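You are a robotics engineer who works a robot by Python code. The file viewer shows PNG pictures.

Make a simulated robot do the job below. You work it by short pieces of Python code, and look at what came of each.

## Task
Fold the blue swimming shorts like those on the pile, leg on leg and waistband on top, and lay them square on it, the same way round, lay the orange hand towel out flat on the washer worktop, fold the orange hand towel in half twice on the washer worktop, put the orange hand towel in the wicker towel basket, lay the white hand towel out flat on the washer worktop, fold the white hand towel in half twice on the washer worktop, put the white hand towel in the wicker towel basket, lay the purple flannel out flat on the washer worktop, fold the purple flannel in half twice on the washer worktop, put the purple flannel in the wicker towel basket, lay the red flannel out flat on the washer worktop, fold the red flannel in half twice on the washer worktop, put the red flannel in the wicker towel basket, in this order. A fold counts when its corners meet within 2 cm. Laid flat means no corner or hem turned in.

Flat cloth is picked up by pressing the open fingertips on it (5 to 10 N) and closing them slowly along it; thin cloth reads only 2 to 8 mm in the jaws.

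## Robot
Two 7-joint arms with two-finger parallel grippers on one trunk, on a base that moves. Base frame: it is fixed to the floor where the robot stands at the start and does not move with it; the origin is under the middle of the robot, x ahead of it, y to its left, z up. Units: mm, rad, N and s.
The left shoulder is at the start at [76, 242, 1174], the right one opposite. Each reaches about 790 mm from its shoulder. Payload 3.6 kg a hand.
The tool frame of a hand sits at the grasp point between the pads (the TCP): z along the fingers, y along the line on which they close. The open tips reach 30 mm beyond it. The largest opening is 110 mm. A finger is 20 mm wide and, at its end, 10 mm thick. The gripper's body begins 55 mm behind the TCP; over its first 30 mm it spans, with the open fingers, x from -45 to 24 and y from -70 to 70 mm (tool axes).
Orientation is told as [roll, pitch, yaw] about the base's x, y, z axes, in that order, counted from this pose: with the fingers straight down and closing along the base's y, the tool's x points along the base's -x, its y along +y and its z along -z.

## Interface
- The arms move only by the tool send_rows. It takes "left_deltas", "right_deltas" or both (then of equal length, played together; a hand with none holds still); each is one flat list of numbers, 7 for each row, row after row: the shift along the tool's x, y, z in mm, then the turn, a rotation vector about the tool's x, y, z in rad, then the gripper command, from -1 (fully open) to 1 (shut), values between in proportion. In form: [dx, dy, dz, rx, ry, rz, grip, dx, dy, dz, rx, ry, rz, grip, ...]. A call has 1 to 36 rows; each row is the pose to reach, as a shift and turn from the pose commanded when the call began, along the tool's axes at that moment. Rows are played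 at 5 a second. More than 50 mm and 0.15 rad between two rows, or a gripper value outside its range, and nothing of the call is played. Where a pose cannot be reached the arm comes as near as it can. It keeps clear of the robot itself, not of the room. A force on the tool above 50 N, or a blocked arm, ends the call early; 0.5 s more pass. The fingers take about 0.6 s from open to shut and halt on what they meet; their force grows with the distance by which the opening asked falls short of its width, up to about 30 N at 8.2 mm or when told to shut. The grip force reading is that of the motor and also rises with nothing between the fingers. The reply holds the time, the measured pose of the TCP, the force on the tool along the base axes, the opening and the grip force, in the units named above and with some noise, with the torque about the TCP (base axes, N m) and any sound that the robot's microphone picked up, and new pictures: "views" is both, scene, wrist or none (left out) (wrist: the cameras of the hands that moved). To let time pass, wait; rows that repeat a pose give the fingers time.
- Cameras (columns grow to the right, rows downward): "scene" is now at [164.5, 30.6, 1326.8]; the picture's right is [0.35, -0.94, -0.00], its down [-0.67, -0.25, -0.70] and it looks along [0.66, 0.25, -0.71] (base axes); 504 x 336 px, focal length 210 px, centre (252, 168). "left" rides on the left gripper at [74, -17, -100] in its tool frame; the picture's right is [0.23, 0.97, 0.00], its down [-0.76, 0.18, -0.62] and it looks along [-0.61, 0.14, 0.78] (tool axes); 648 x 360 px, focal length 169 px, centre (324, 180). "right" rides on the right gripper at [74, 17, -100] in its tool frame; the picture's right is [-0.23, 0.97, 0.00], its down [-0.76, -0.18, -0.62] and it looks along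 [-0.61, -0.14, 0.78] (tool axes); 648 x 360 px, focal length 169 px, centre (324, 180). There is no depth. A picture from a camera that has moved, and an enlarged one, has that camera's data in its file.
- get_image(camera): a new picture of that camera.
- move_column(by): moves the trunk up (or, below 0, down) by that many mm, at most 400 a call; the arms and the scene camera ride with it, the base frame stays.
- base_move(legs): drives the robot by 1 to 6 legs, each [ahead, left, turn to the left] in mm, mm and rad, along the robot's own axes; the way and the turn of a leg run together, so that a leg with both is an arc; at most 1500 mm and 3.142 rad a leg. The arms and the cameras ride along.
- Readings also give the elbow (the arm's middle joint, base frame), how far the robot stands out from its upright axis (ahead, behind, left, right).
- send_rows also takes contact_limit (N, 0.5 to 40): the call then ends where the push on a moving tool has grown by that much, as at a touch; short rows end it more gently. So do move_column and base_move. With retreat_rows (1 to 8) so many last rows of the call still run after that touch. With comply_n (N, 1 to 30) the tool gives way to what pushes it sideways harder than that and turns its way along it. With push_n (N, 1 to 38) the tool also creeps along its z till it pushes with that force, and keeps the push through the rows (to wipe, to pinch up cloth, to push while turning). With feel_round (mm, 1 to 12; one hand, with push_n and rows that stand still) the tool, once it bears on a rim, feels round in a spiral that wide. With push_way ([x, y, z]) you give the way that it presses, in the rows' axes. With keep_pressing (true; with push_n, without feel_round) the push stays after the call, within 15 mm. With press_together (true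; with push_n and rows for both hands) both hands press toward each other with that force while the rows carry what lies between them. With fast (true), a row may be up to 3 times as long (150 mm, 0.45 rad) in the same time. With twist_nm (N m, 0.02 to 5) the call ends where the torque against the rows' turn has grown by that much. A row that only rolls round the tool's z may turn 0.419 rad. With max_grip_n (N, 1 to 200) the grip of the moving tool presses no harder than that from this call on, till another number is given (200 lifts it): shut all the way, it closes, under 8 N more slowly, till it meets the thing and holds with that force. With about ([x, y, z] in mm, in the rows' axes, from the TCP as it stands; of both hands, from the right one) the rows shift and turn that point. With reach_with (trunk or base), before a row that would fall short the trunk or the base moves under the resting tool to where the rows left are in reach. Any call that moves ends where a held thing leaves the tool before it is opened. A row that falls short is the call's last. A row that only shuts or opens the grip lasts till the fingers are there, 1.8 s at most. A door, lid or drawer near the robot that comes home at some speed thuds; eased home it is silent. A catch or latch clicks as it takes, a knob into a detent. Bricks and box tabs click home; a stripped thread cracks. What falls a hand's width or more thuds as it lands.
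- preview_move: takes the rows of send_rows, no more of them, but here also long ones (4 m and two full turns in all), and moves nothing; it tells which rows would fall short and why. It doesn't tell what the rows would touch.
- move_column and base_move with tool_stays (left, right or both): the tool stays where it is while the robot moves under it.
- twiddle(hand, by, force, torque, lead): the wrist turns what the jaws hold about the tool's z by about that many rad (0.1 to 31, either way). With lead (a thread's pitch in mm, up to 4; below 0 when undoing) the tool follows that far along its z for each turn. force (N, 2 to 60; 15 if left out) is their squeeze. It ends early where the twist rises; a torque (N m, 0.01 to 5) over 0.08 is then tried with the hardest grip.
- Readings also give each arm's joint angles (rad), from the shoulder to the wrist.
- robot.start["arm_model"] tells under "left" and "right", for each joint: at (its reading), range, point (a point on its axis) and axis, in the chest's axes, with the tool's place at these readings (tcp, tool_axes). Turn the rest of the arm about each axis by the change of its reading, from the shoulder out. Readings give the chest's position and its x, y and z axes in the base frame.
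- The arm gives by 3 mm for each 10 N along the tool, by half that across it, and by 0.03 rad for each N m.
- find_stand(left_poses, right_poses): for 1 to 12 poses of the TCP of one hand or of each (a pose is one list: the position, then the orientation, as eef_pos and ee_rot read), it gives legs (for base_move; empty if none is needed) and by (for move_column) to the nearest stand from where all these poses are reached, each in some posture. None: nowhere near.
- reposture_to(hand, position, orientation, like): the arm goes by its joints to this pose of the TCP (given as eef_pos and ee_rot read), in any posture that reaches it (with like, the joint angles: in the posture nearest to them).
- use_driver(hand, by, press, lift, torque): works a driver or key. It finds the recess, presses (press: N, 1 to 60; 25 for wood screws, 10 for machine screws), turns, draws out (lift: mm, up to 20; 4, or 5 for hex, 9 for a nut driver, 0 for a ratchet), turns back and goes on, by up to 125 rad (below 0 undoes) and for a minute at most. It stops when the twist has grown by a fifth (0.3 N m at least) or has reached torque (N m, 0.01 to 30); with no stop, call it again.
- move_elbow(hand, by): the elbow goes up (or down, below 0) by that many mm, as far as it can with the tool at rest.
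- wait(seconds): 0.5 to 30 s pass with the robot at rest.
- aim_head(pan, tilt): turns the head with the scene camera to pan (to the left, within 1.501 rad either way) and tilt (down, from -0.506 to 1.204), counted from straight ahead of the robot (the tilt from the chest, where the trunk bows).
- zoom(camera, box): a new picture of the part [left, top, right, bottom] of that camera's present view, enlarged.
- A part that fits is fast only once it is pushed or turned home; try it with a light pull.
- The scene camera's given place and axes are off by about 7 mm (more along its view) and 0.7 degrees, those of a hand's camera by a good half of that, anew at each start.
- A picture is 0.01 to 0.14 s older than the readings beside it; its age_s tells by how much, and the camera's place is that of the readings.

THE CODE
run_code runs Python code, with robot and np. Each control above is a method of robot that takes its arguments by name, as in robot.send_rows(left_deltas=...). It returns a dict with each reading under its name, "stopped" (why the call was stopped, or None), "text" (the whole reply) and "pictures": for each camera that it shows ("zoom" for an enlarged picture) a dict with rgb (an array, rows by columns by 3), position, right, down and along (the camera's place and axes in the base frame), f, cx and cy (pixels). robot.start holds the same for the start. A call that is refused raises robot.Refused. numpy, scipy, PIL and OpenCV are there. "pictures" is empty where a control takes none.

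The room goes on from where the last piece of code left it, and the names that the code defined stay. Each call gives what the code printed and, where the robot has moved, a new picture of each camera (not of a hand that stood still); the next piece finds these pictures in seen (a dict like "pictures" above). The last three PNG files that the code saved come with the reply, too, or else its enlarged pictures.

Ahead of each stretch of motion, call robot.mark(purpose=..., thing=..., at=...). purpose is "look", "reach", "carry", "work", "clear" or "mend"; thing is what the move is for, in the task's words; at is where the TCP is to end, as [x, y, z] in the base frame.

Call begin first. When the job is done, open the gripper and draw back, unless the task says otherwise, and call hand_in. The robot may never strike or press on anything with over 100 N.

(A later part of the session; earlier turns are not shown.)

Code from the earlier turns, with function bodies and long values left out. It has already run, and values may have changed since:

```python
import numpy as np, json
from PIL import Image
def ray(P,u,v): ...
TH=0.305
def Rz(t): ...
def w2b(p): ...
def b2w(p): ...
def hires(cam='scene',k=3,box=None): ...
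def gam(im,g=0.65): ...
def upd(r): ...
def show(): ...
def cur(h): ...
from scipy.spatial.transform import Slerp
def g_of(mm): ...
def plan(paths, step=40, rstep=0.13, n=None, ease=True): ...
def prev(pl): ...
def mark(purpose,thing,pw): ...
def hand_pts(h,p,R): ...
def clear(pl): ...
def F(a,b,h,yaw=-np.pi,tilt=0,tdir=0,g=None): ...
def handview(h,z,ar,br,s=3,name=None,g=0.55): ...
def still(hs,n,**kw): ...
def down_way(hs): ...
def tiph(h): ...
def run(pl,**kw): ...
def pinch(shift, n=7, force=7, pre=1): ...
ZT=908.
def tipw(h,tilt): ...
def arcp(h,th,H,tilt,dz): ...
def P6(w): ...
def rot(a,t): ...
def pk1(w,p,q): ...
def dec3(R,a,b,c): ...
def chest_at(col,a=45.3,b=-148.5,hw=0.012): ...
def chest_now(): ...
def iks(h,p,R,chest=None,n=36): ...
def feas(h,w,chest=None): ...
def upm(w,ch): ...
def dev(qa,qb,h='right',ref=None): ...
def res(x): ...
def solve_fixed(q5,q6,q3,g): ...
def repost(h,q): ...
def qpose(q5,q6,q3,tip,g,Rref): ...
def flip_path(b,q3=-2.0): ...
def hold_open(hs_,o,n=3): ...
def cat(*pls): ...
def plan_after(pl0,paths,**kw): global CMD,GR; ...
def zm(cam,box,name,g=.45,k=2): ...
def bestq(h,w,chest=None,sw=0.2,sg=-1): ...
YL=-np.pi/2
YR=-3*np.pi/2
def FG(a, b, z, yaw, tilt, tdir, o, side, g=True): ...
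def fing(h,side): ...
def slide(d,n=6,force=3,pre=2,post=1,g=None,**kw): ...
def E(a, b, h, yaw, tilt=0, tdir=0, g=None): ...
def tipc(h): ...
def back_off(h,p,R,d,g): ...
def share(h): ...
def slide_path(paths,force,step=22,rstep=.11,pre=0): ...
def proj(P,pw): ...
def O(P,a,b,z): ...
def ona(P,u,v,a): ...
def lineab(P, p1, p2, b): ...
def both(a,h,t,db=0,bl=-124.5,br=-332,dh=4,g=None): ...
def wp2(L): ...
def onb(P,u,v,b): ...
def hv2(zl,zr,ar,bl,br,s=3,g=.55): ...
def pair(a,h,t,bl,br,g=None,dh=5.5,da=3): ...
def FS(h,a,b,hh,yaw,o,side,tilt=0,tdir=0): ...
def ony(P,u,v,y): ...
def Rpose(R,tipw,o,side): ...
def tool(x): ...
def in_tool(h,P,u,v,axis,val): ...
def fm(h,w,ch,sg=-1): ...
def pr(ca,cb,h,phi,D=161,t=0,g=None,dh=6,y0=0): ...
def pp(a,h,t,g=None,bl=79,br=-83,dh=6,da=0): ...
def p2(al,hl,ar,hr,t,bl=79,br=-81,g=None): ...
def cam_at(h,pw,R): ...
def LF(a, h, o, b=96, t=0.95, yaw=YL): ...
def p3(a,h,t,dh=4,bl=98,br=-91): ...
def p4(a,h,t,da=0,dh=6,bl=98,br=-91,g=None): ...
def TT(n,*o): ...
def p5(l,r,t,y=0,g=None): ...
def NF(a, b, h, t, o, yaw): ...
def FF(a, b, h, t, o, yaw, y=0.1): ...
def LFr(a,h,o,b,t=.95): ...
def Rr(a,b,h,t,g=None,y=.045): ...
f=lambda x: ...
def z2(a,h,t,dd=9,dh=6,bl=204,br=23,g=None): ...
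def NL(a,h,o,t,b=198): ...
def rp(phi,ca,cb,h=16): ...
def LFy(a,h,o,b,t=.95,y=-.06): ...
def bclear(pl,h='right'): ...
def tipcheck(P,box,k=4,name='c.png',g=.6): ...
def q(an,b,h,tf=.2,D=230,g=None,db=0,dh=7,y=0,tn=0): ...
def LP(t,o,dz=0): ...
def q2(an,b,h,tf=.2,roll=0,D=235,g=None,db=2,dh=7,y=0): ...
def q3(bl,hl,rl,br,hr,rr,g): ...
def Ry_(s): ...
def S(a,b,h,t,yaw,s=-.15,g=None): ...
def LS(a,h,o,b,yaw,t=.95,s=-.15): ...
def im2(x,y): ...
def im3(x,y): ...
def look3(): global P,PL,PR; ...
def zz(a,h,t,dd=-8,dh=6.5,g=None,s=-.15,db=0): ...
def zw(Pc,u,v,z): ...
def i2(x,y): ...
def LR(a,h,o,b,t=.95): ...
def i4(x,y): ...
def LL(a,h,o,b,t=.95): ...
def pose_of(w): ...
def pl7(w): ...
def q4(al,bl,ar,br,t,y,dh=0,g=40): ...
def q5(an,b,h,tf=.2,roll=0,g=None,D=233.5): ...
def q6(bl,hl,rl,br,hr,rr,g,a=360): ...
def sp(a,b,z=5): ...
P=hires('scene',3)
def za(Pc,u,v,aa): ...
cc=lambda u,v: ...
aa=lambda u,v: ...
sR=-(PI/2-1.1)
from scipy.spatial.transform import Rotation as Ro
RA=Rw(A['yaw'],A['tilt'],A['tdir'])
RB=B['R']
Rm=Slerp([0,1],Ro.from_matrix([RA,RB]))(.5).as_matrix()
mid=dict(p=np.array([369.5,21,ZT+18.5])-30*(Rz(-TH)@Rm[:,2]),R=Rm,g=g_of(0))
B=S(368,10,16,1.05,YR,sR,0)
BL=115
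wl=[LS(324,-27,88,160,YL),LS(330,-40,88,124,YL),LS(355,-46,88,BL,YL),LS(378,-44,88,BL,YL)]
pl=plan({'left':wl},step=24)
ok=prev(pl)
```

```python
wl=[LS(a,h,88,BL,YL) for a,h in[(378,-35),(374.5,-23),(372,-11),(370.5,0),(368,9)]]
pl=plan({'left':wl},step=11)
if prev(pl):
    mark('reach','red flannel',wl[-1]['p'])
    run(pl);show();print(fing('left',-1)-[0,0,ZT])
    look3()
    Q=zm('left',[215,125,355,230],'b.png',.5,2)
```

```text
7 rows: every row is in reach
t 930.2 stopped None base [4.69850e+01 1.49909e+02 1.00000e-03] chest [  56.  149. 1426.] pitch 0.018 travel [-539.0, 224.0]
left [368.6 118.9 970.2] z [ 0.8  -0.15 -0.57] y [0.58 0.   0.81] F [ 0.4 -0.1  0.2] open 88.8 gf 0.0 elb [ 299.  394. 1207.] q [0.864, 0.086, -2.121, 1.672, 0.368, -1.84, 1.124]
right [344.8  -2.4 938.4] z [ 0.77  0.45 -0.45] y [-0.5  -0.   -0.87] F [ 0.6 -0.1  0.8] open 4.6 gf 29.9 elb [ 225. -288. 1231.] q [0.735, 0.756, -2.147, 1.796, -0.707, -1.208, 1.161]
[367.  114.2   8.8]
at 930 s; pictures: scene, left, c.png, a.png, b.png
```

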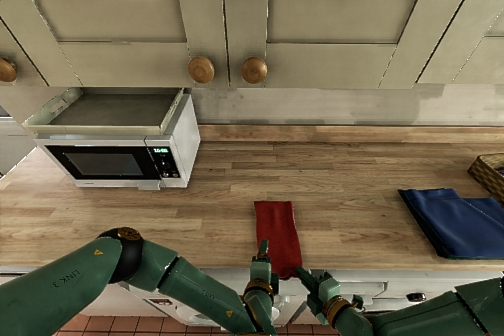

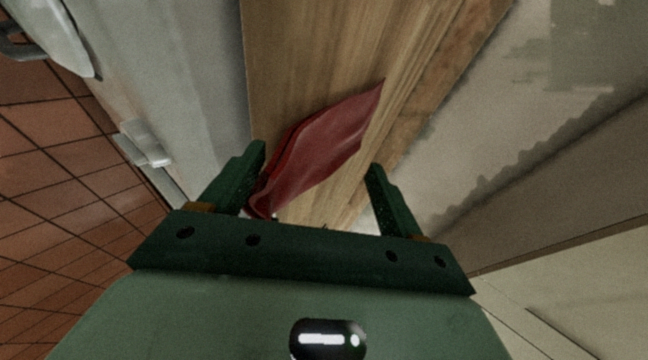

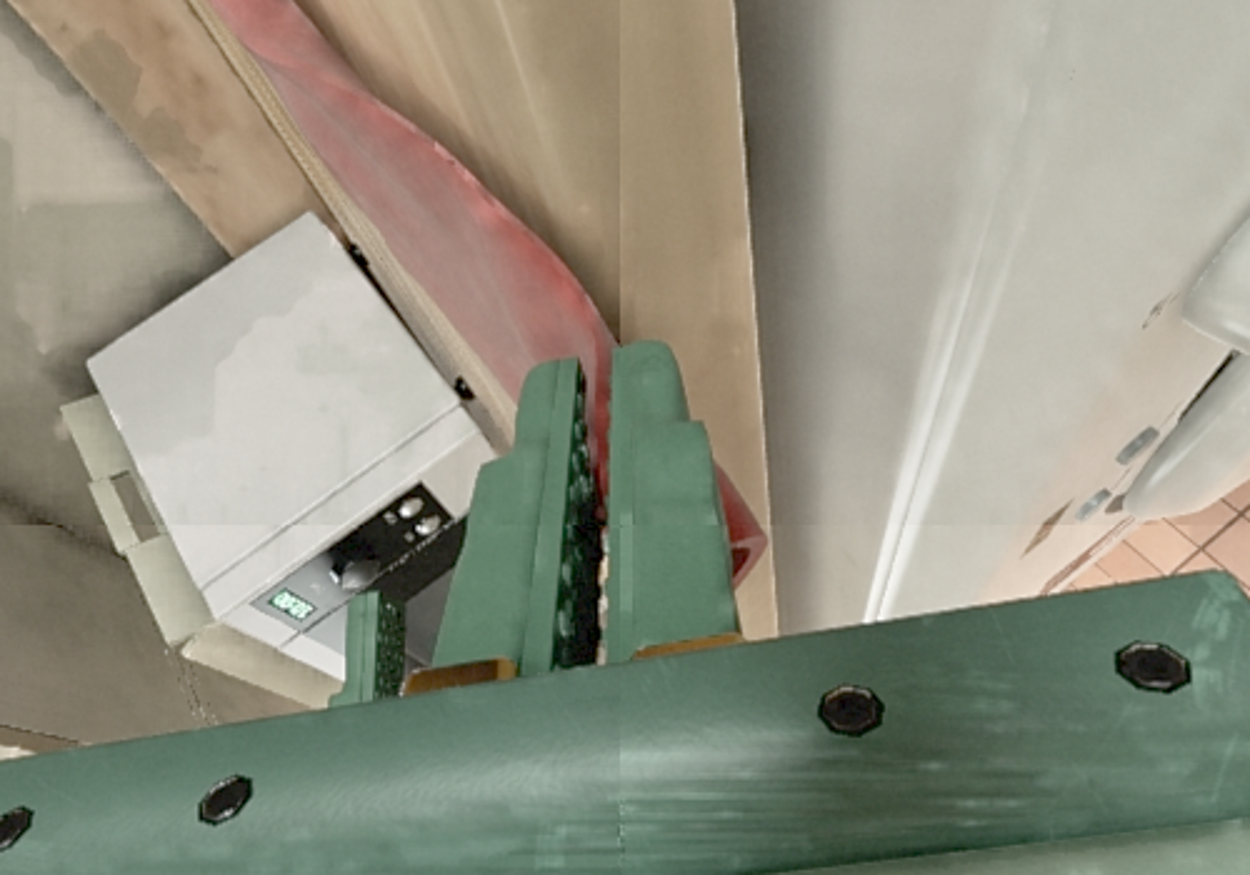

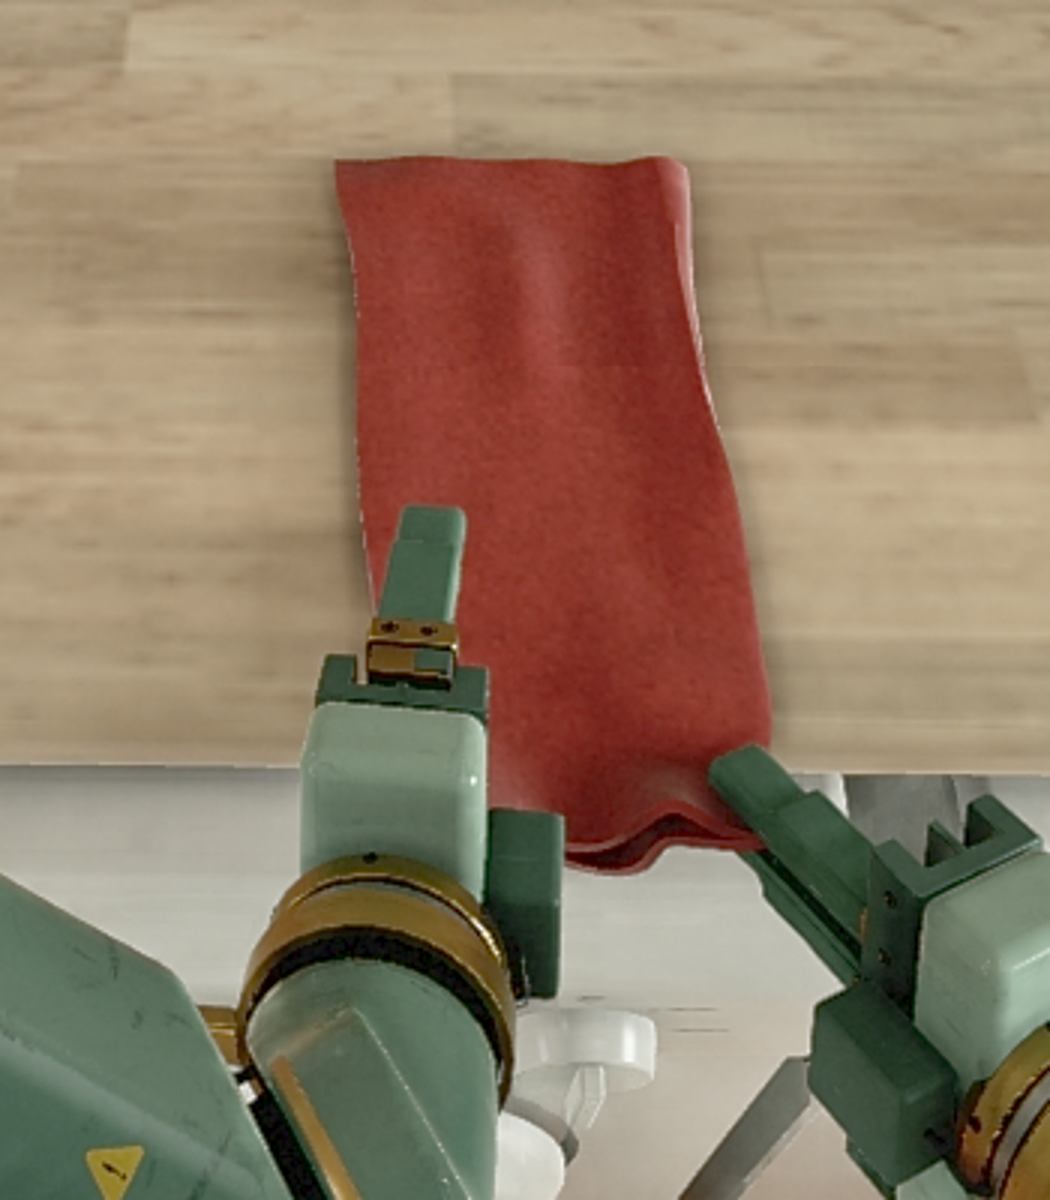

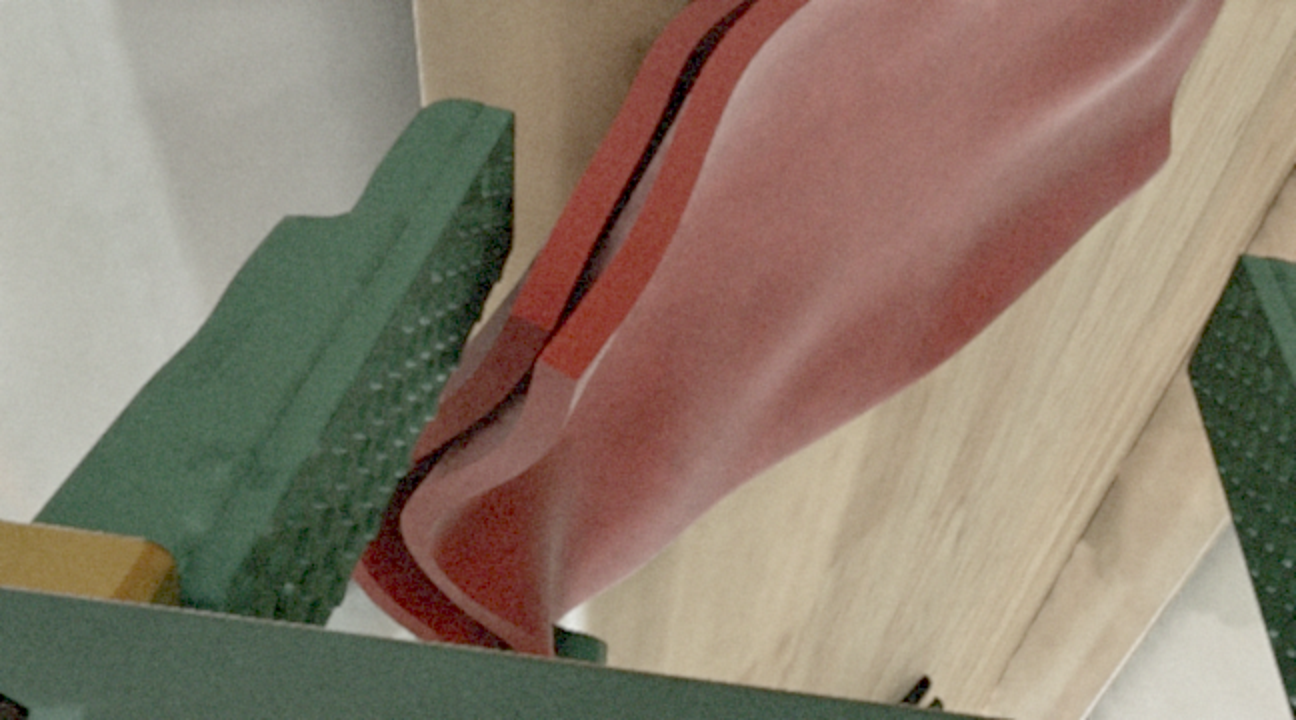

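```python
for x in (8,11,14,17): print(x,in_tool('left',Q,515,315,0,x),in_tool('left',Q,580,378,0,x))
print(in_tool('left',Q,513,112,1,-44.4),in_tool('left',Q,513,250,1,-44.4))
print(in_tool('left',Q,415,458,1,-44.4))
```

```text
8 (array([  8. , -38.3, -17.1]), array([333.6, 129.3,  40.1])) (array([  8. , -31.2, -23.9]), array([332.3, 130.3,  49.8]))
11 (array([ 11. , -37.3, -20.9]), array([331.5, 132.8,  42.8])) (array([ 11. , -30.5, -27.3]), array([330.2, 133.8,  52. ]))
14 (array([ 14. , -36.4, -24.7]), array([329.3, 136.3,  45.5])) (array([ 14. , -29.9, -30.8]), array([328.1, 137.3,  54.2]))
17 (array([ 17. , -35.4, -28.5]), array([327.2, 139.9,  48.2])) (array([ 17. , -29.3, -34.3]), array([326.1, 140.8,  56.5]))
(array([ 15.4, -44.4,   4.8]), array([348.6, 133.2,  21.9])) (array([ -1.6, -44.4,   5.9]), array([347.4, 116.3,  22.8]))
(array([ -3.1, -44.4, -25.2]), array([322.2, 119.4,  40.8]))
at 930 s; pictures: none, as the robot has not moved
```

```python
print(in_tool('left',Q,513,112,2,30),in_tool('left',Q,513,250,2,30))
print(in_tool('left',Q,1243,256,2,30),in_tool('left',Q,1190,370,2,30))
# offset of camera from the four tip corners
from scipy.optimize import least_squares
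p,R=cur('left');o_=44.4
pts=[((513,112),(10,-o_,30)),((513,250),(-10,-o_,30)),((1243,256),(10,o_,30)),((1190,370),(-10,o_,30))]
def rays(u,v):
    o,d=ray(Q,u,v);return R.T@(o-p),R.T@d/np.linalg.norm(d)
def res(x):
    r=[]
    for uv,X in pts:
        o,d=rays(*uv);w=np.array(X)-o-x;r+=list(w-d*(w@d))
    return r
s=least_squares(res,[0,0,0]);print(s.x.round(1),np.round(s.fun,1))
def it(u,v,axis,val):
    o,d=rays(u,v);o=o+s.x;return (o+d*(val-o[axis])/d[axis]).round(1)
for x in (0,4,8,12): print(x,it(515,315,0,x),it(580,378,0,x))
print(it(415,458,1,-44.4),it(415,458,0,-10))
```

```text
(array([  1.4, -50.9,  30. ]), array([363.4, 115.5,   3.4])) (array([-18.7, -50.5,  30. ]), array([361.1,  95.7,   5.5]))
(array([ 2.4, 43. , 30. ]), array([418. , 116.8,  79.8])) (array([-17.2,  43.3,  30. ]), array([415.8,  97.5,  81.8]))
[3.8 4.4 6.8] [ 0.8  0.2  0.5  0.  -0.   0.   0.1  0.2 -0.  -1.  -0.4 -0.5]
0 [  0.  -37.6   4.6] [  0.  -29.2  -3.4]
4 [  4.  -36.3  -0.5] [  4.  -28.4  -8. ]
8 [  8.  -35.1  -5.5] [  8.  -27.6 -12.7]
12 [ 12.  -33.8 -10.6] [ 12.  -26.7 -17.3]
[-11.9 -44.4  -6.2] [-10.  -43.7  -8. ]
at 930 s; pictures: none, as the robot has not moved
```

```python
def itw(u,v,bb,sx):
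    o,d=rays(u,v);o=b2w(p+R@(o+sx));d=b2w(R@d);X=o+d*(bb-o[1])/d[1]
    return (X-[0,0,ZT]).round(1),(R.T@(w2b(X)-p)).round(1)
for sx in (s.x,np.array([8,5,0])):
  print(sx)
  for bb in (124,131):
    print(bb,'bot corner',itw(515,315,bb,sx),'top corner',itw(580,378,bb,sx),'hem at edge',itw(660,38,bb,sx))
Q2=zm('left',[215,70,405,230],'b.png',.5,2)
P=hires('scene',3)
print(zw(P,*aa(565,848),15),zw(P,*aa(610,874),-5))
```

```text
[3.75931066 4.39686978 6.84506817]
124 bot corner (array([346.9, 124. ,  33.4]), array([  5. , -36. ,  -1.8])) top corner (array([346.1, 124. ,  43.4]), array([  4. , -28.4,  -8.1])) hem at edge (array([391.5, 124. ,   6.9]), array([ 12.8, -31.7,  49.3]))
131 bot corner (array([342.7, 131. ,  38.7]), array([ 11. , -34.1,  -9.2])) top corner (array([342. , 131. ,  47.8]), array([ 10. , -27.1, -15. ])) hem at edge (array([383.6, 131. ,  14.4]), array([ 18.1, -30.2,  37.7]))
[8 5 0]
124 bot corner (array([345.4, 124. ,  33.5]), array([  4.8, -36.8,  -3. ])) top corner (array([344.6, 124. ,  44. ]), array([  3.8, -28.7,  -9.7])) hem at edge (array([392.7, 124. ,   5.4]), array([ 13.1, -32.2,  51.2]))
131 bot corner (array([341.2, 131. ,  38.8]), array([ 10.8, -34.9, -10.5])) top corner (array([340.4, 131. ,  48.5]), array([  9.8, -27.5, -16.7])) hem at edge (array([384.8, 131. ,  12.8]), array([ 18.4, -30.7,  39.5]))
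[349.1  71.5  15. ] [347.3  55.1  -5. ]
at 930 s; pictures: b.png
```

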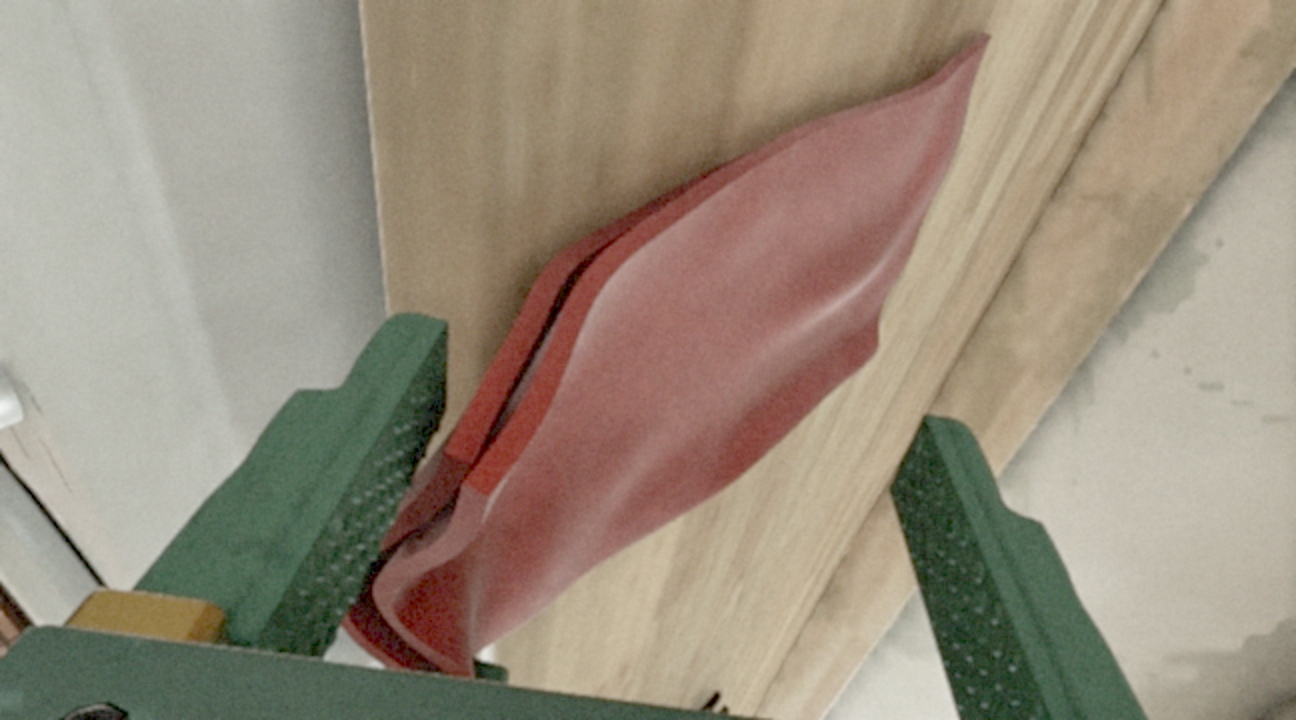

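```python
wl=[LS(363,12.5,70,BL,YL),LS(360,14.5,45,BL,YL),LS(360,14.5,20,BL,YL),LS(360,14.5,6,BL,YL)]
wl[-1]['g']=g_of(0)
pl=plan({'left':wl},n=9,ease=False);pl['left']+=[pl['left'][-1]]*2
if prev(pl):
    mark('reach','red flannel',wl[-1]['p'])
    run(pl);show();print(tipc('left'),tipc('right'))
    look3()
    Q=zm('left',[255,115,395,220],'b.png',.5,2)
```

```text
11 rows: every row is in reach
t 932.6 stopped None base [4.69850e+01 1.49909e+02 1.00000e-03] chest [  56.  150. 1425.] pitch 0.018 travel [-539.0, 224.0]
left [335.9 119.  942.5] z [ 0.8  -0.15 -0.58] y [0.58 0.   0.81] F [ 0.9 -0.2  0.1] open 5.0 gf 30.1 elb [ 279.  385. 1186.] q [0.777, 0.056, -2.164, 1.609, 0.328, -1.876, 1.18]
right [344.8  -2.4 938.4] z [ 0.77  0.45 -0.45] y [-0.5  -0.   -0.87] F [ 0.7 -0.2  0.5] open 4.6 gf 30.0 elb [ 225. -288. 1231.] q [0.735, 0.757, -2.147, 1.799, -0.705, -1.208, 1.157]
[360.1 114.6  17.2] [368.   11.1  17. ]
at 933 s; pictures: scene, left, c.png, a.png, b.png
```

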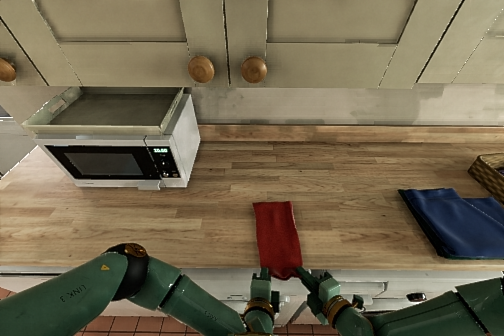

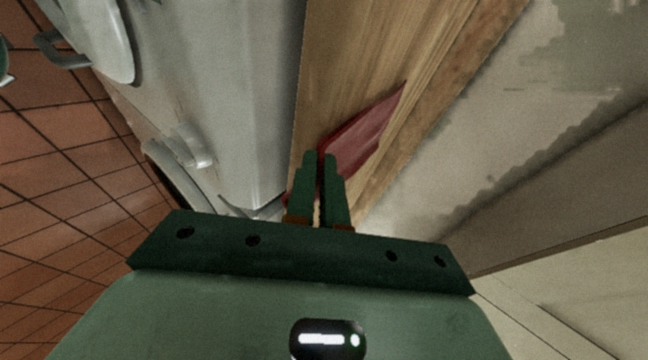

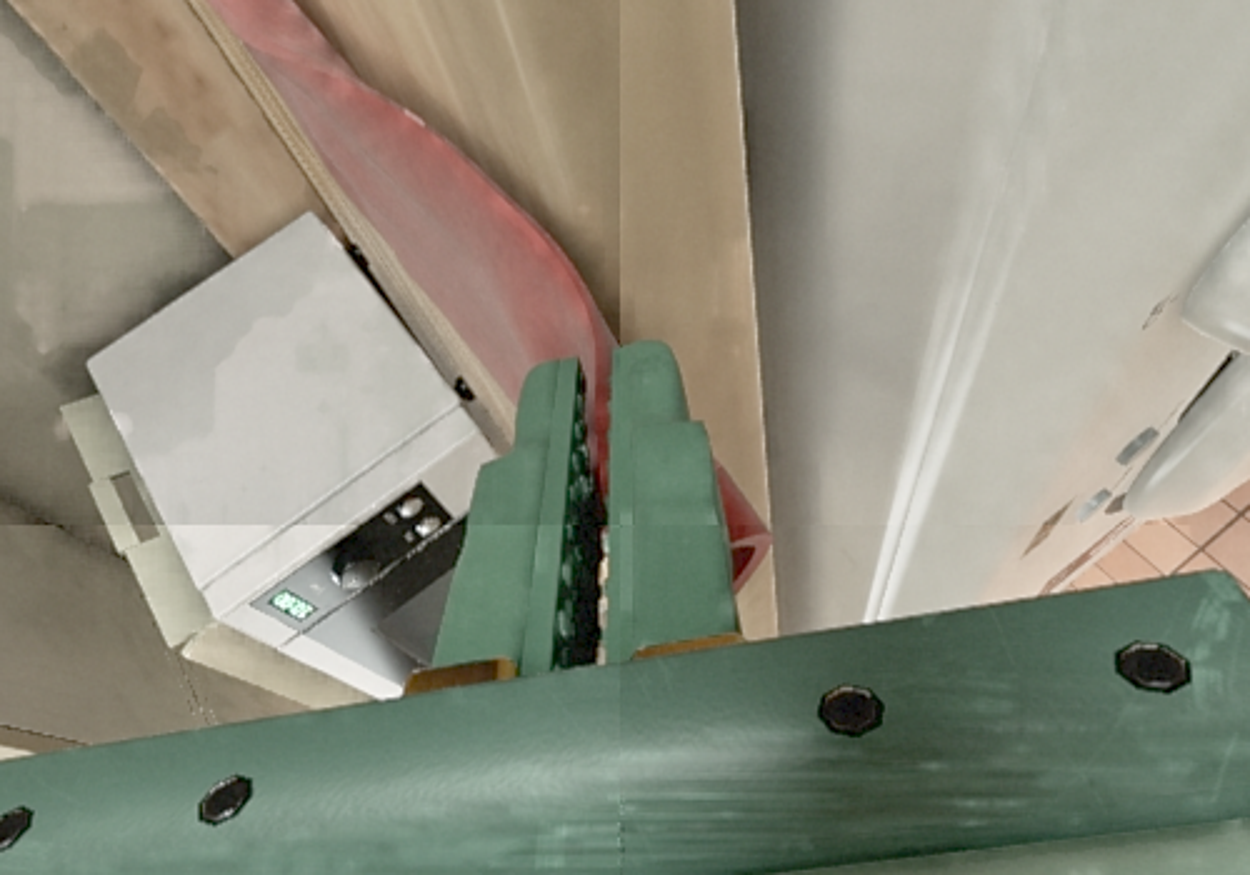

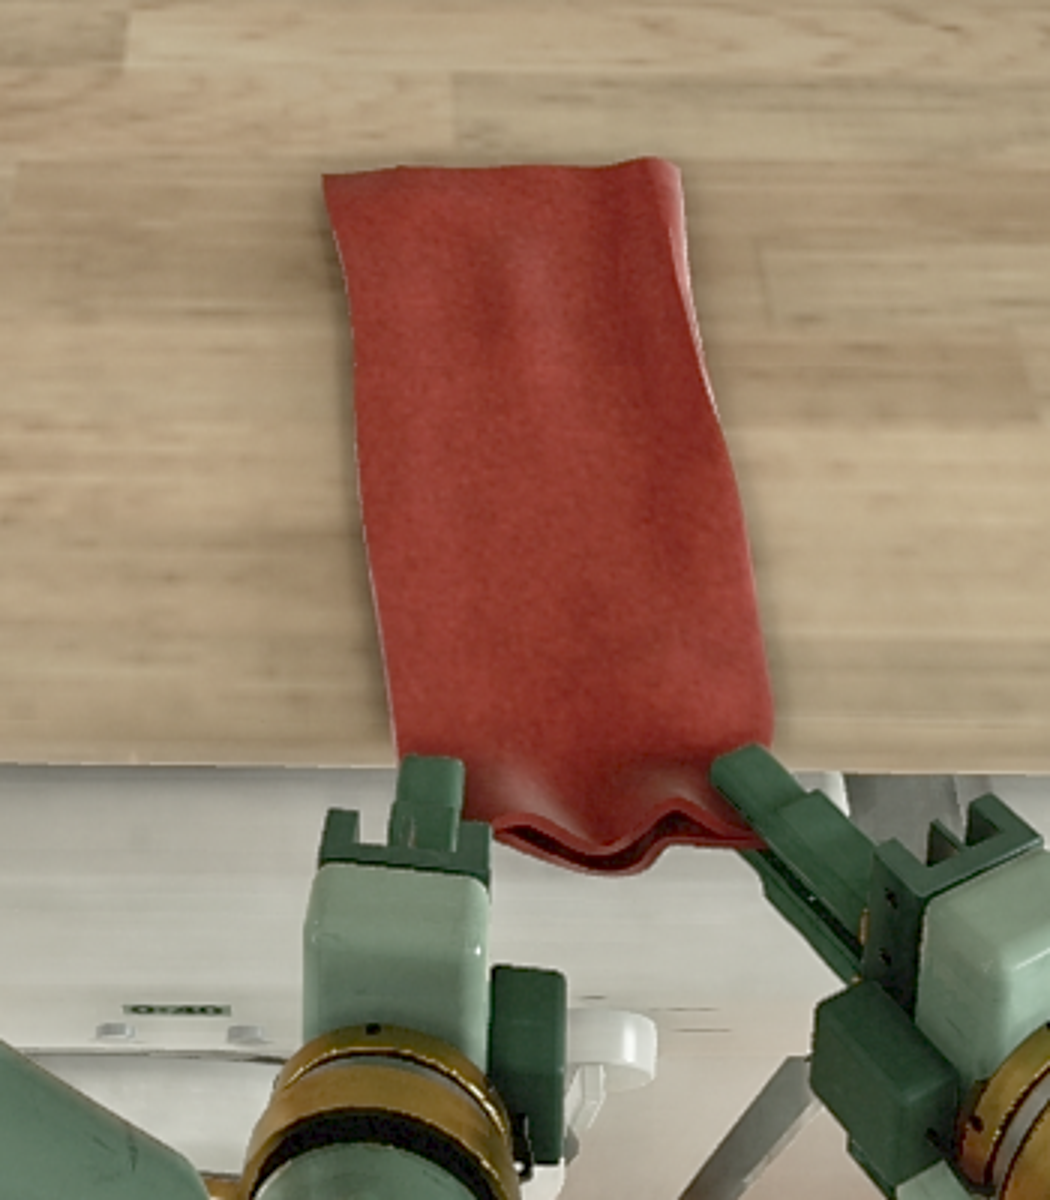

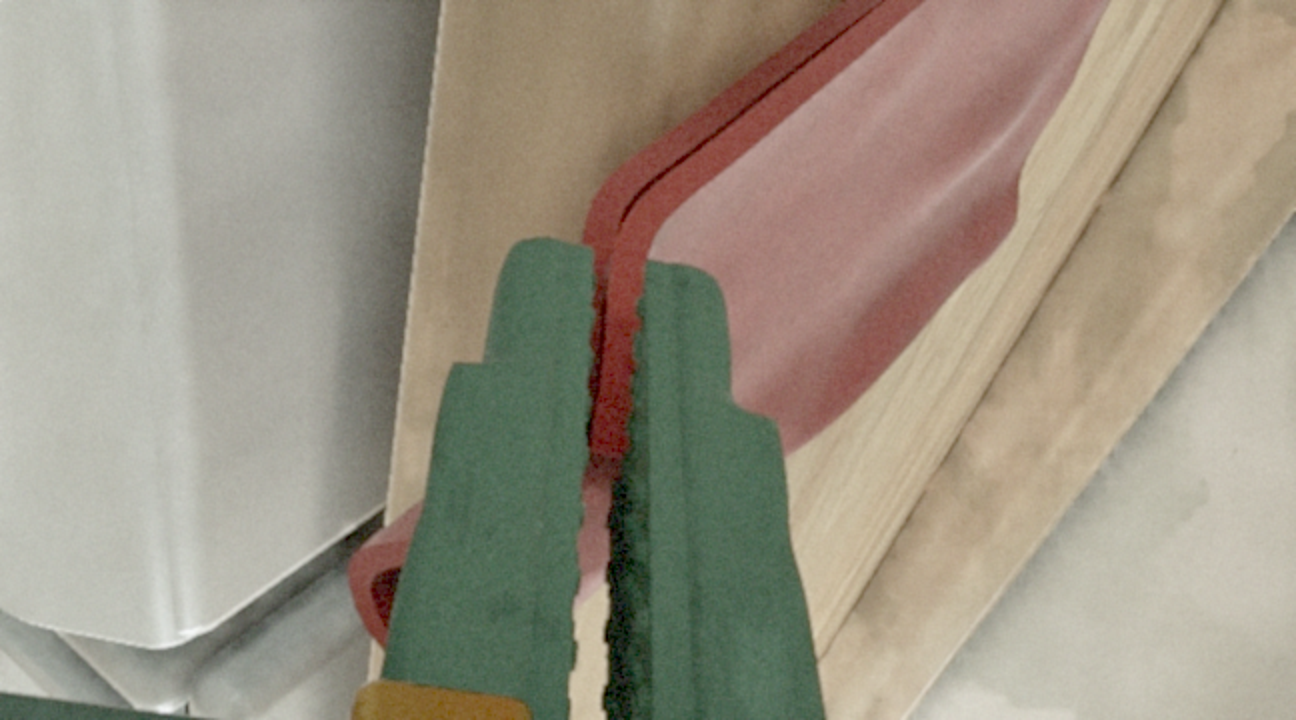

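```python
p,R=cur('left')
print(it(610,460,0,10),it(593,246,0,10),it(648,262,0,10))
print('far top',zw(P,*aa(323,175),10),'far bottom',zw(P,*aa(400,166),4),'fold',zw(P,*aa(680,162),15))
print('near fold end',zw(P,*aa(765,848),22))
BL,BR=126,10
def z2(a,h,t,dd=-3,g=None,sl=-.06,db=0,dh=6.5,tr=None):
    tr=t if tr is None else tr
    return S(a+dd*np.sin(t),BL+db,h-dd*np.cos(t),t,YL,sl,g),S(a,BR+db,h+dh,tr,YR,sR,g)
L=[(S(372,120,30,.88,YL,-.11),S(378,10,35,.95,YR,sR)),z2(412,95,.68),z2(420,195,.52),z2(415,282,.45)]
pl=plan(wp2(L),step=32)
prev(pl);clear(pl)
```

```text
[10.  -0.3 -9.9] [10.  -3.3 29.1] [10.   3.4 28. ]
far top [611.  149.7  10. ] far bottom [619.9 117.1   4. ] fold [6.146e+02 4.000e-01 1.500e+01]
near fold end [347.1   9.1  22. ]
11 rows: every row is in reach
clearances {'hands': 59}
at 933 s; pictures: scene
```

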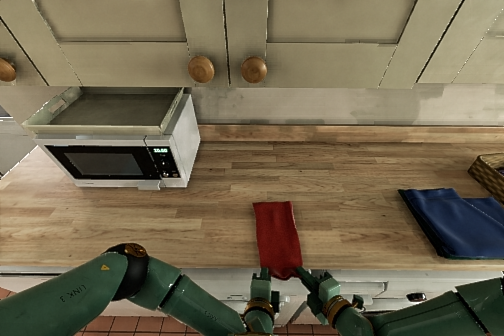

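```python
def z2(a,h,t,dd=4,g=None,sl=-.15,db=0,dh=6.5,tr=None):
    tr=t if tr is None else tr
    return S(a+dd*np.sin(t),BL+db,h-dd*np.cos(t),t,YL,sl,g),S(a,BR+db,h+dh,tr,YR,sR,g)
L=[(S(374,120,30,.88,YL,-.15),S(379,10,35,.95,YR,sR)),z2(412,95,.68),z2(420,195,.52),z2(415,284,.45)]
pl=plan(wp2(L),step=30)
if prev(pl) and clear(pl):
    mark('work','red flannel',L[-1][0]['p'])
    run(pl);show();print(tipc('left'),tipc('right'))
    PL=hires('left',2);gam(PL['rgb'],.5).save('b.png')
    PR=hires('right',2);gam(PR['rgb'],.5).save('c.png')
    P=hires('scene',3);gam(P['rgb'][400:950,580:1080],.55).resize((1000,1100),Image.BICUBIC).save('a.png')
```

```text
12 rows: every row is in reach
clearances {'hands': 62}
t 935.4 stopped None base [4.69850e+01 1.49909e+02 1.00000e-03] chest [  56.  150. 1425.] pitch 0.018 travel [-539.0, 224.0]
left [ 402.8  129.9 1215.6] z [ 0.43 -0.15 -0.89] y [0.9  0.   0.44] F [ 0.4 -1.7 -0.3] open 4.8 gf 29.8 elb [ 382.  442. 1394.] q [1.494, 0.251, -1.628, 2.136, 1.571, -1.869, 0.89]
right [ 401.8   -2.5 1223.9] z [ 0.39  0.45 -0.8 ] y [-0.9   0.   -0.44] F [0.8 1.2 0.3] open 4.5 gf 30.5 elb [ 247. -350. 1469.] q [1.934, 1.054, -2.166, 2.464, 1.211, -0.859, 0.187]
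[415.7 125.3 280.9] [413.6  11.1 291.9]
at 938 s; pictures: scene, right, left, b.png, c.png, a.png
```

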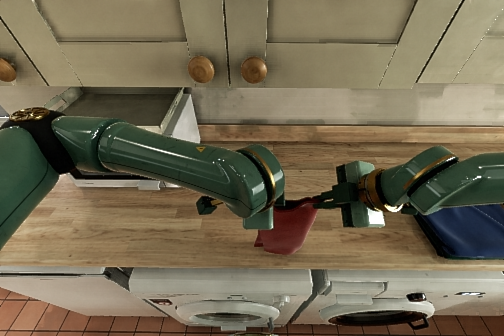

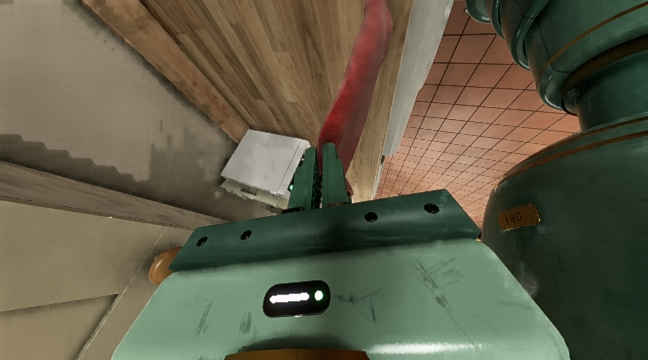

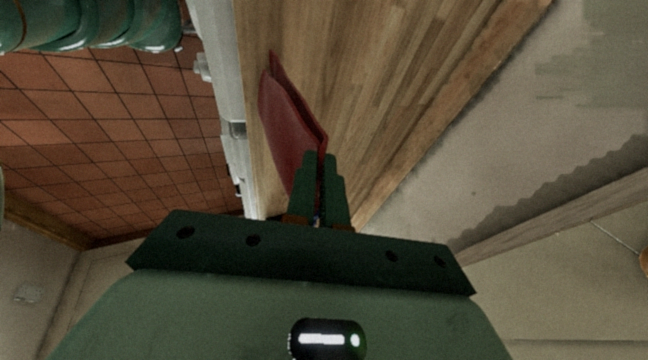

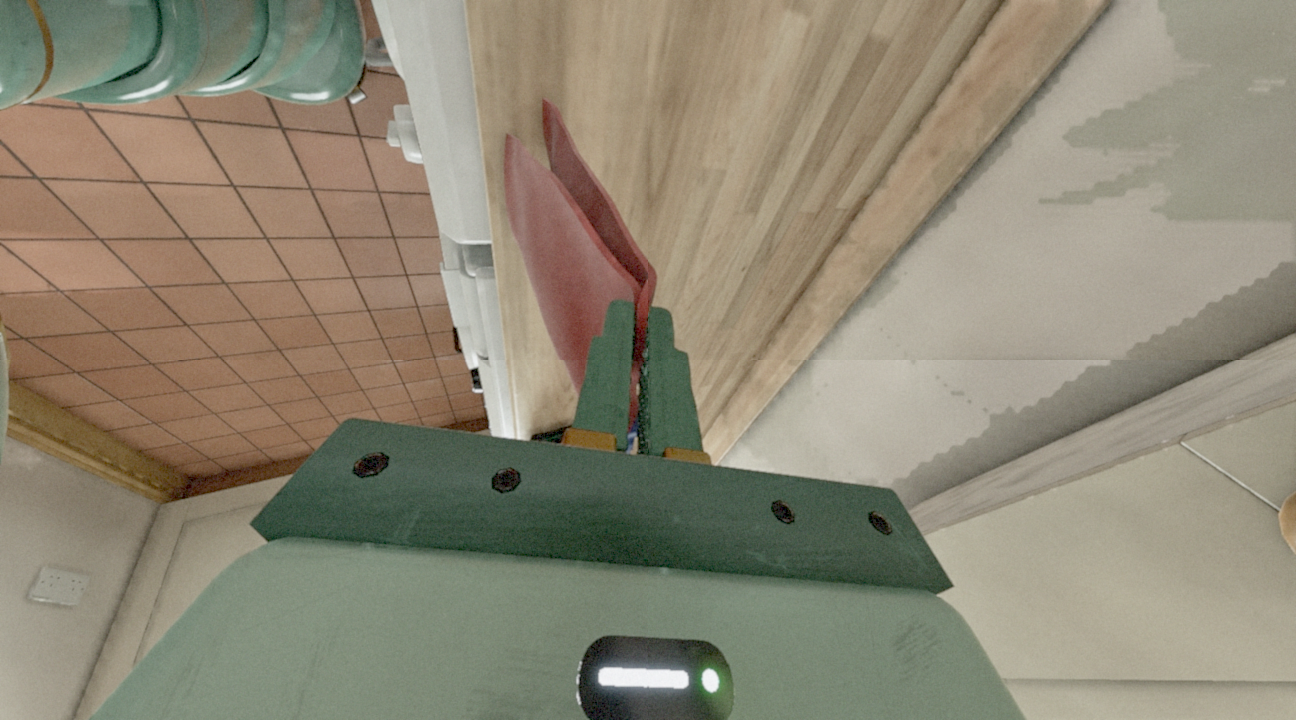

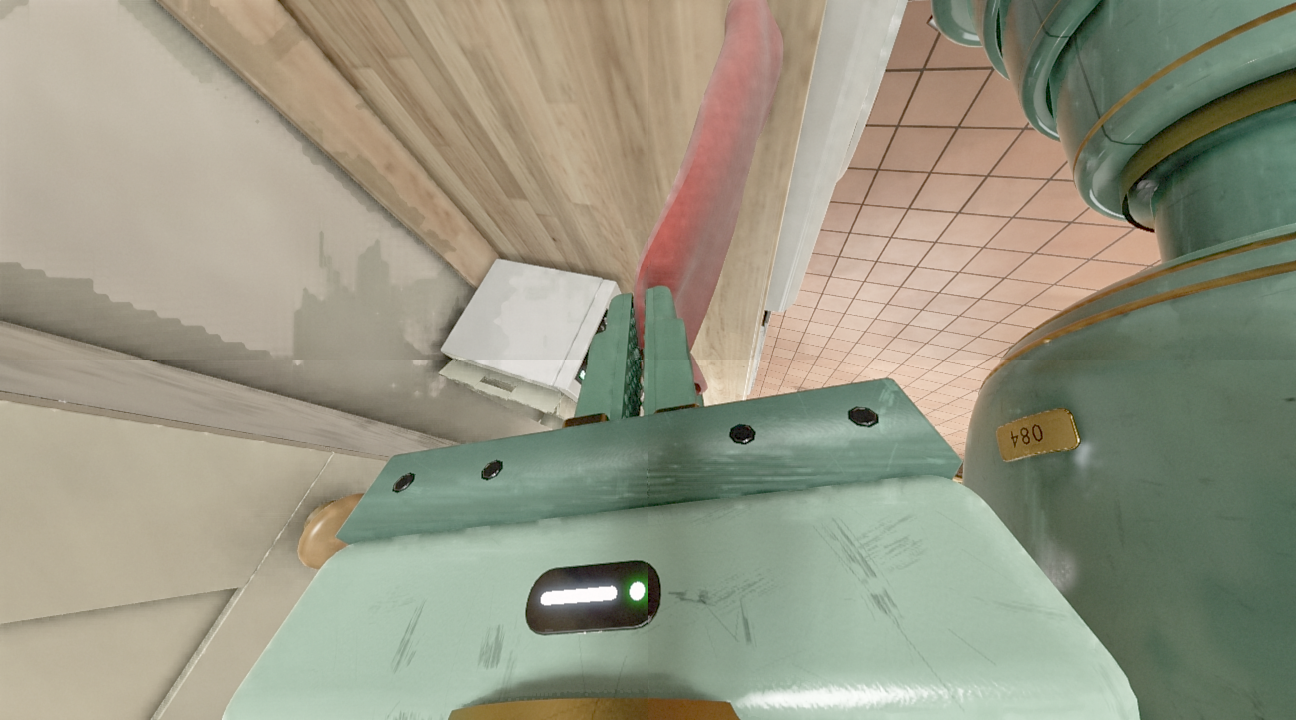

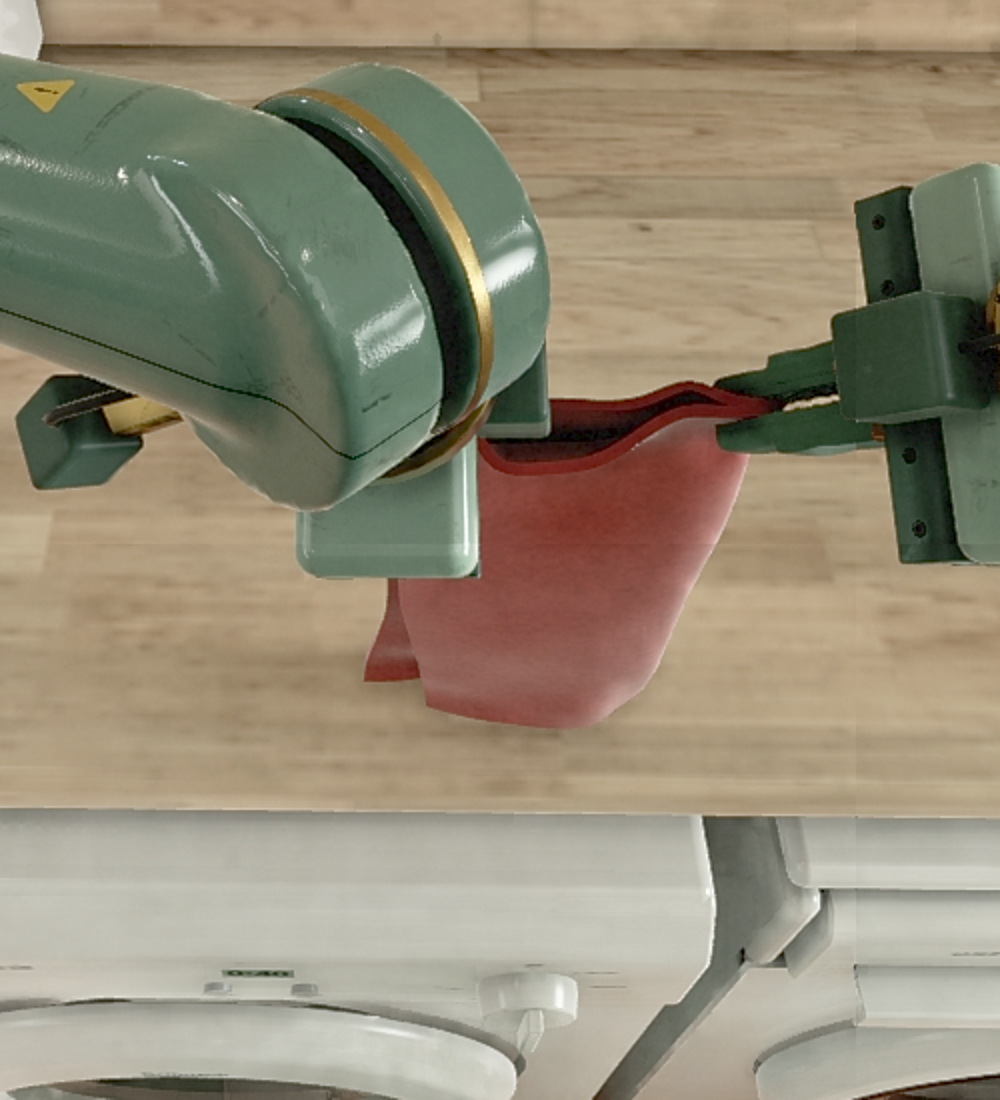

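```python
Qs=zm('scene',[240,215,320,268],'a.png',.55,2)
Ql=zm('left',[225,35,345,155],'b.png',.5,2)
Qr=zm('right',[300,0,420,150],'c.png',.5,2)
```

```text
at 938 s; pictures: a.png, b.png, c.png
```

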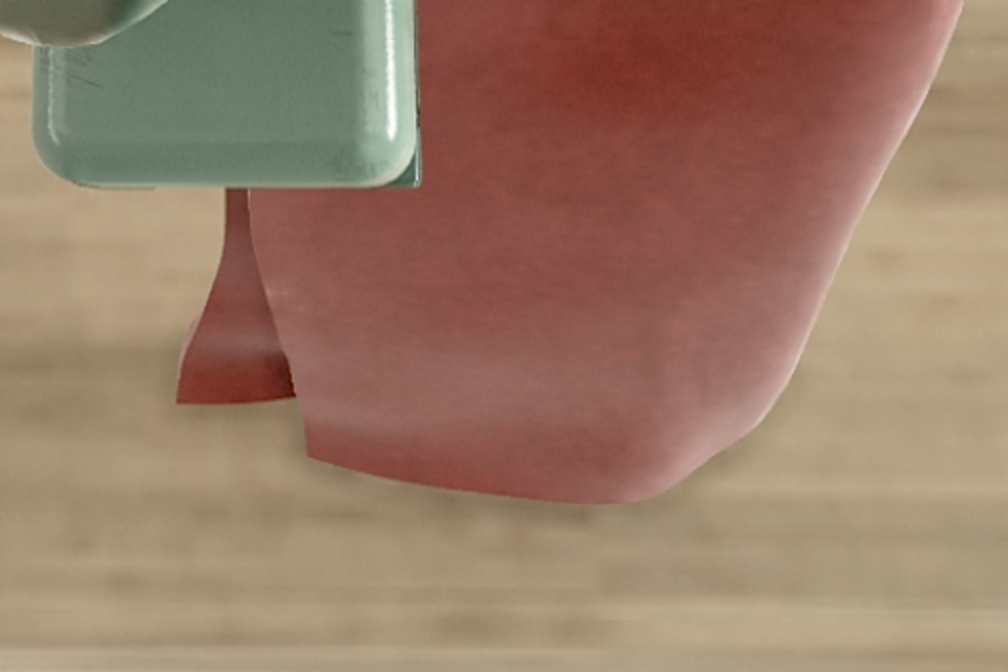

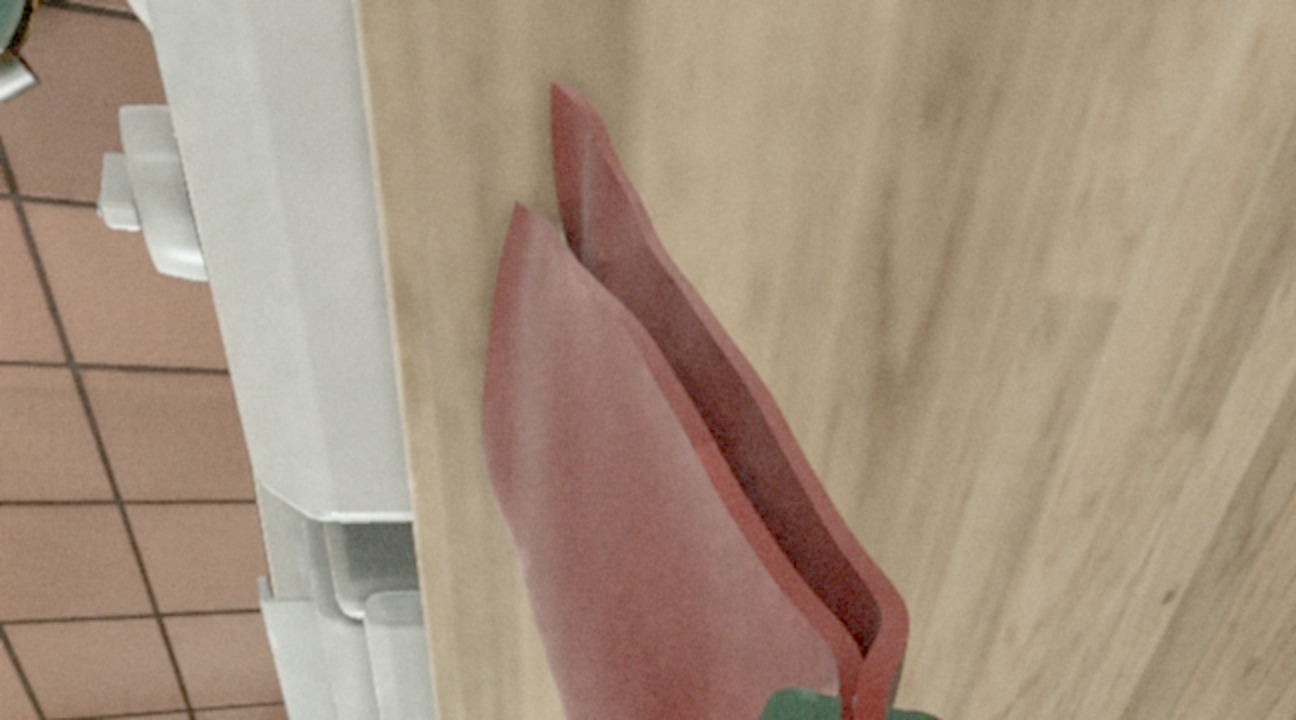

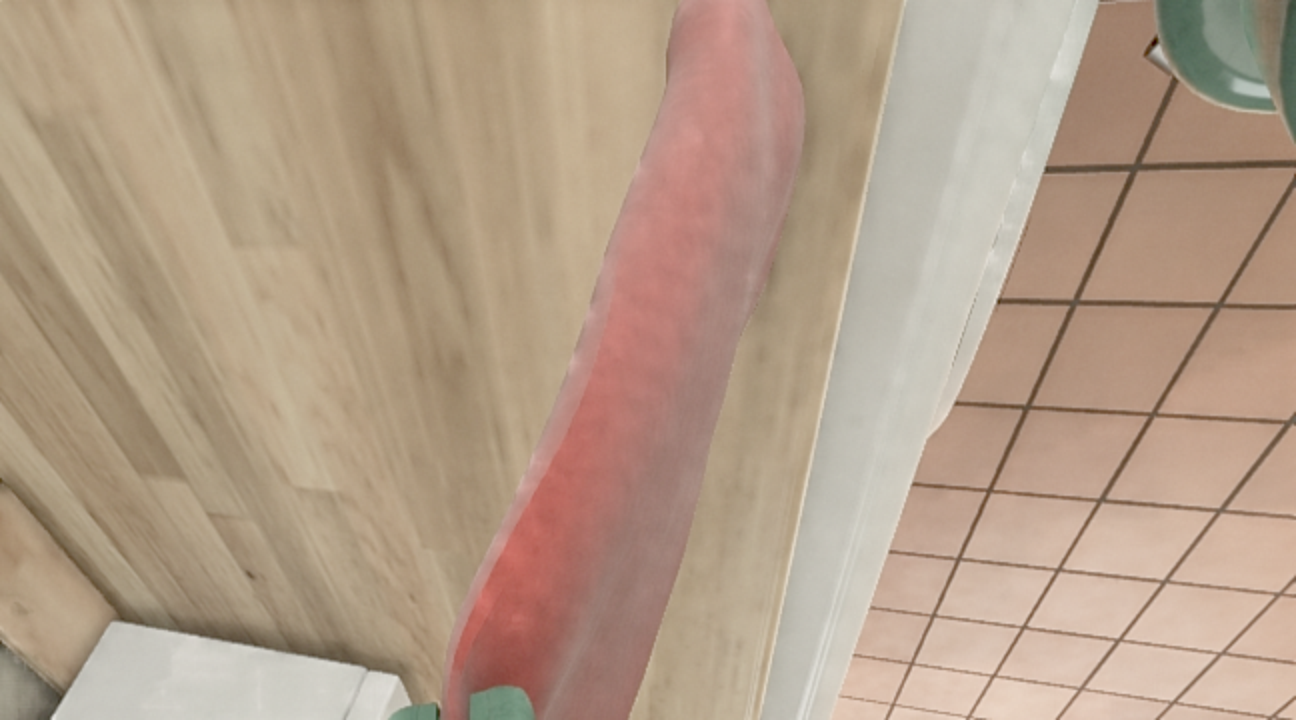

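```python
t=TT('top',(Qs,177,403),(Ql,554,84));b=TT('bot',(Qs,308,456),(Ql,519,203));print((t-b).round(1))
for uv in[(450,488),(620,502),(700,462),(760,420),(790,380)]: print(uv,zw(Qs,*uv,28))
print('near edge in scene, h=300:')
for uv in[(480,440),(520,470),(600,458),(660,422),(720,412),(780,405),(552,405),(640,402),(690,386),(730,400)]: print(uv,zw(P,580+uv[0]/2,400+uv[1]/2,305))
```

```text
top [414.2 145.8  70.2] [1.1 1.1]
bot [407.7 115.1  56.7] [1. 1.]
[ 6.5 30.8 13.5]
(450, 488) [412.8  78.7  28. ]
(620, 502) [409.5  37.9  28. ]
(700, 462) [419.3  17.2  28. ]
(760, 420) [429.8   0.9  28. ]
(790, 380) [439.9  -8.2  28. ]
near edge in scene, h=300:
(480, 440) [397.  107.2 305. ]
(520, 470) [385.2  94.6 305. ]
(600, 458) [389.9  67.1 305. ]
(660, 422) [404.6  44.4 305. ]
(720, 412) [408.9  22.8 305. ]
(780, 405) [412.    1.1 305. ]
(552, 405) [411.6  81.  305. ]
(640, 402) [413.  50. 305.]
(690, 386) [420.   31.2 305. ]
(730, 400) [414.   18.2 305. ]
at 938 s; pictures: none, as the robot has not moved
```

```python
upd(robot.wait(seconds=2));show()
Qs2=zm('scene',[240,215,320,268],'a.png',.55,2)
Ql2=zm('left',[225,35,345,155],'b.png',.5,2)
```

```text
t 940.3 stopped None base [4.69850e+01 1.49909e+02 1.00000e-03] chest [  56.  150. 1425.] pitch 0.018 travel [-539.0, 224.0]
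left [ 403.   129.9 1215.4] z [ 0.43 -0.15 -0.89] y [0.9  0.   0.44] F [ 0.4 -1.4 -0.2] open 4.8 gf 29.9 elb [ 382.  442. 1394.] q [1.494, 0.251, -1.628, 2.136, 1.571, -1.869, 0.888]
right [ 402.    -2.4 1223.5] z [ 0.39  0.45 -0.8 ] y [-0.9   0.   -0.44] F [0.7 1.  0.3] open 4.5 gf 30.2 elb [ 247. -350. 1469.] q [1.932, 1.054, -2.166, 2.463, 1.21, -0.859, 0.188]
at 941 s; pictures: scene, a.png, b.png
```

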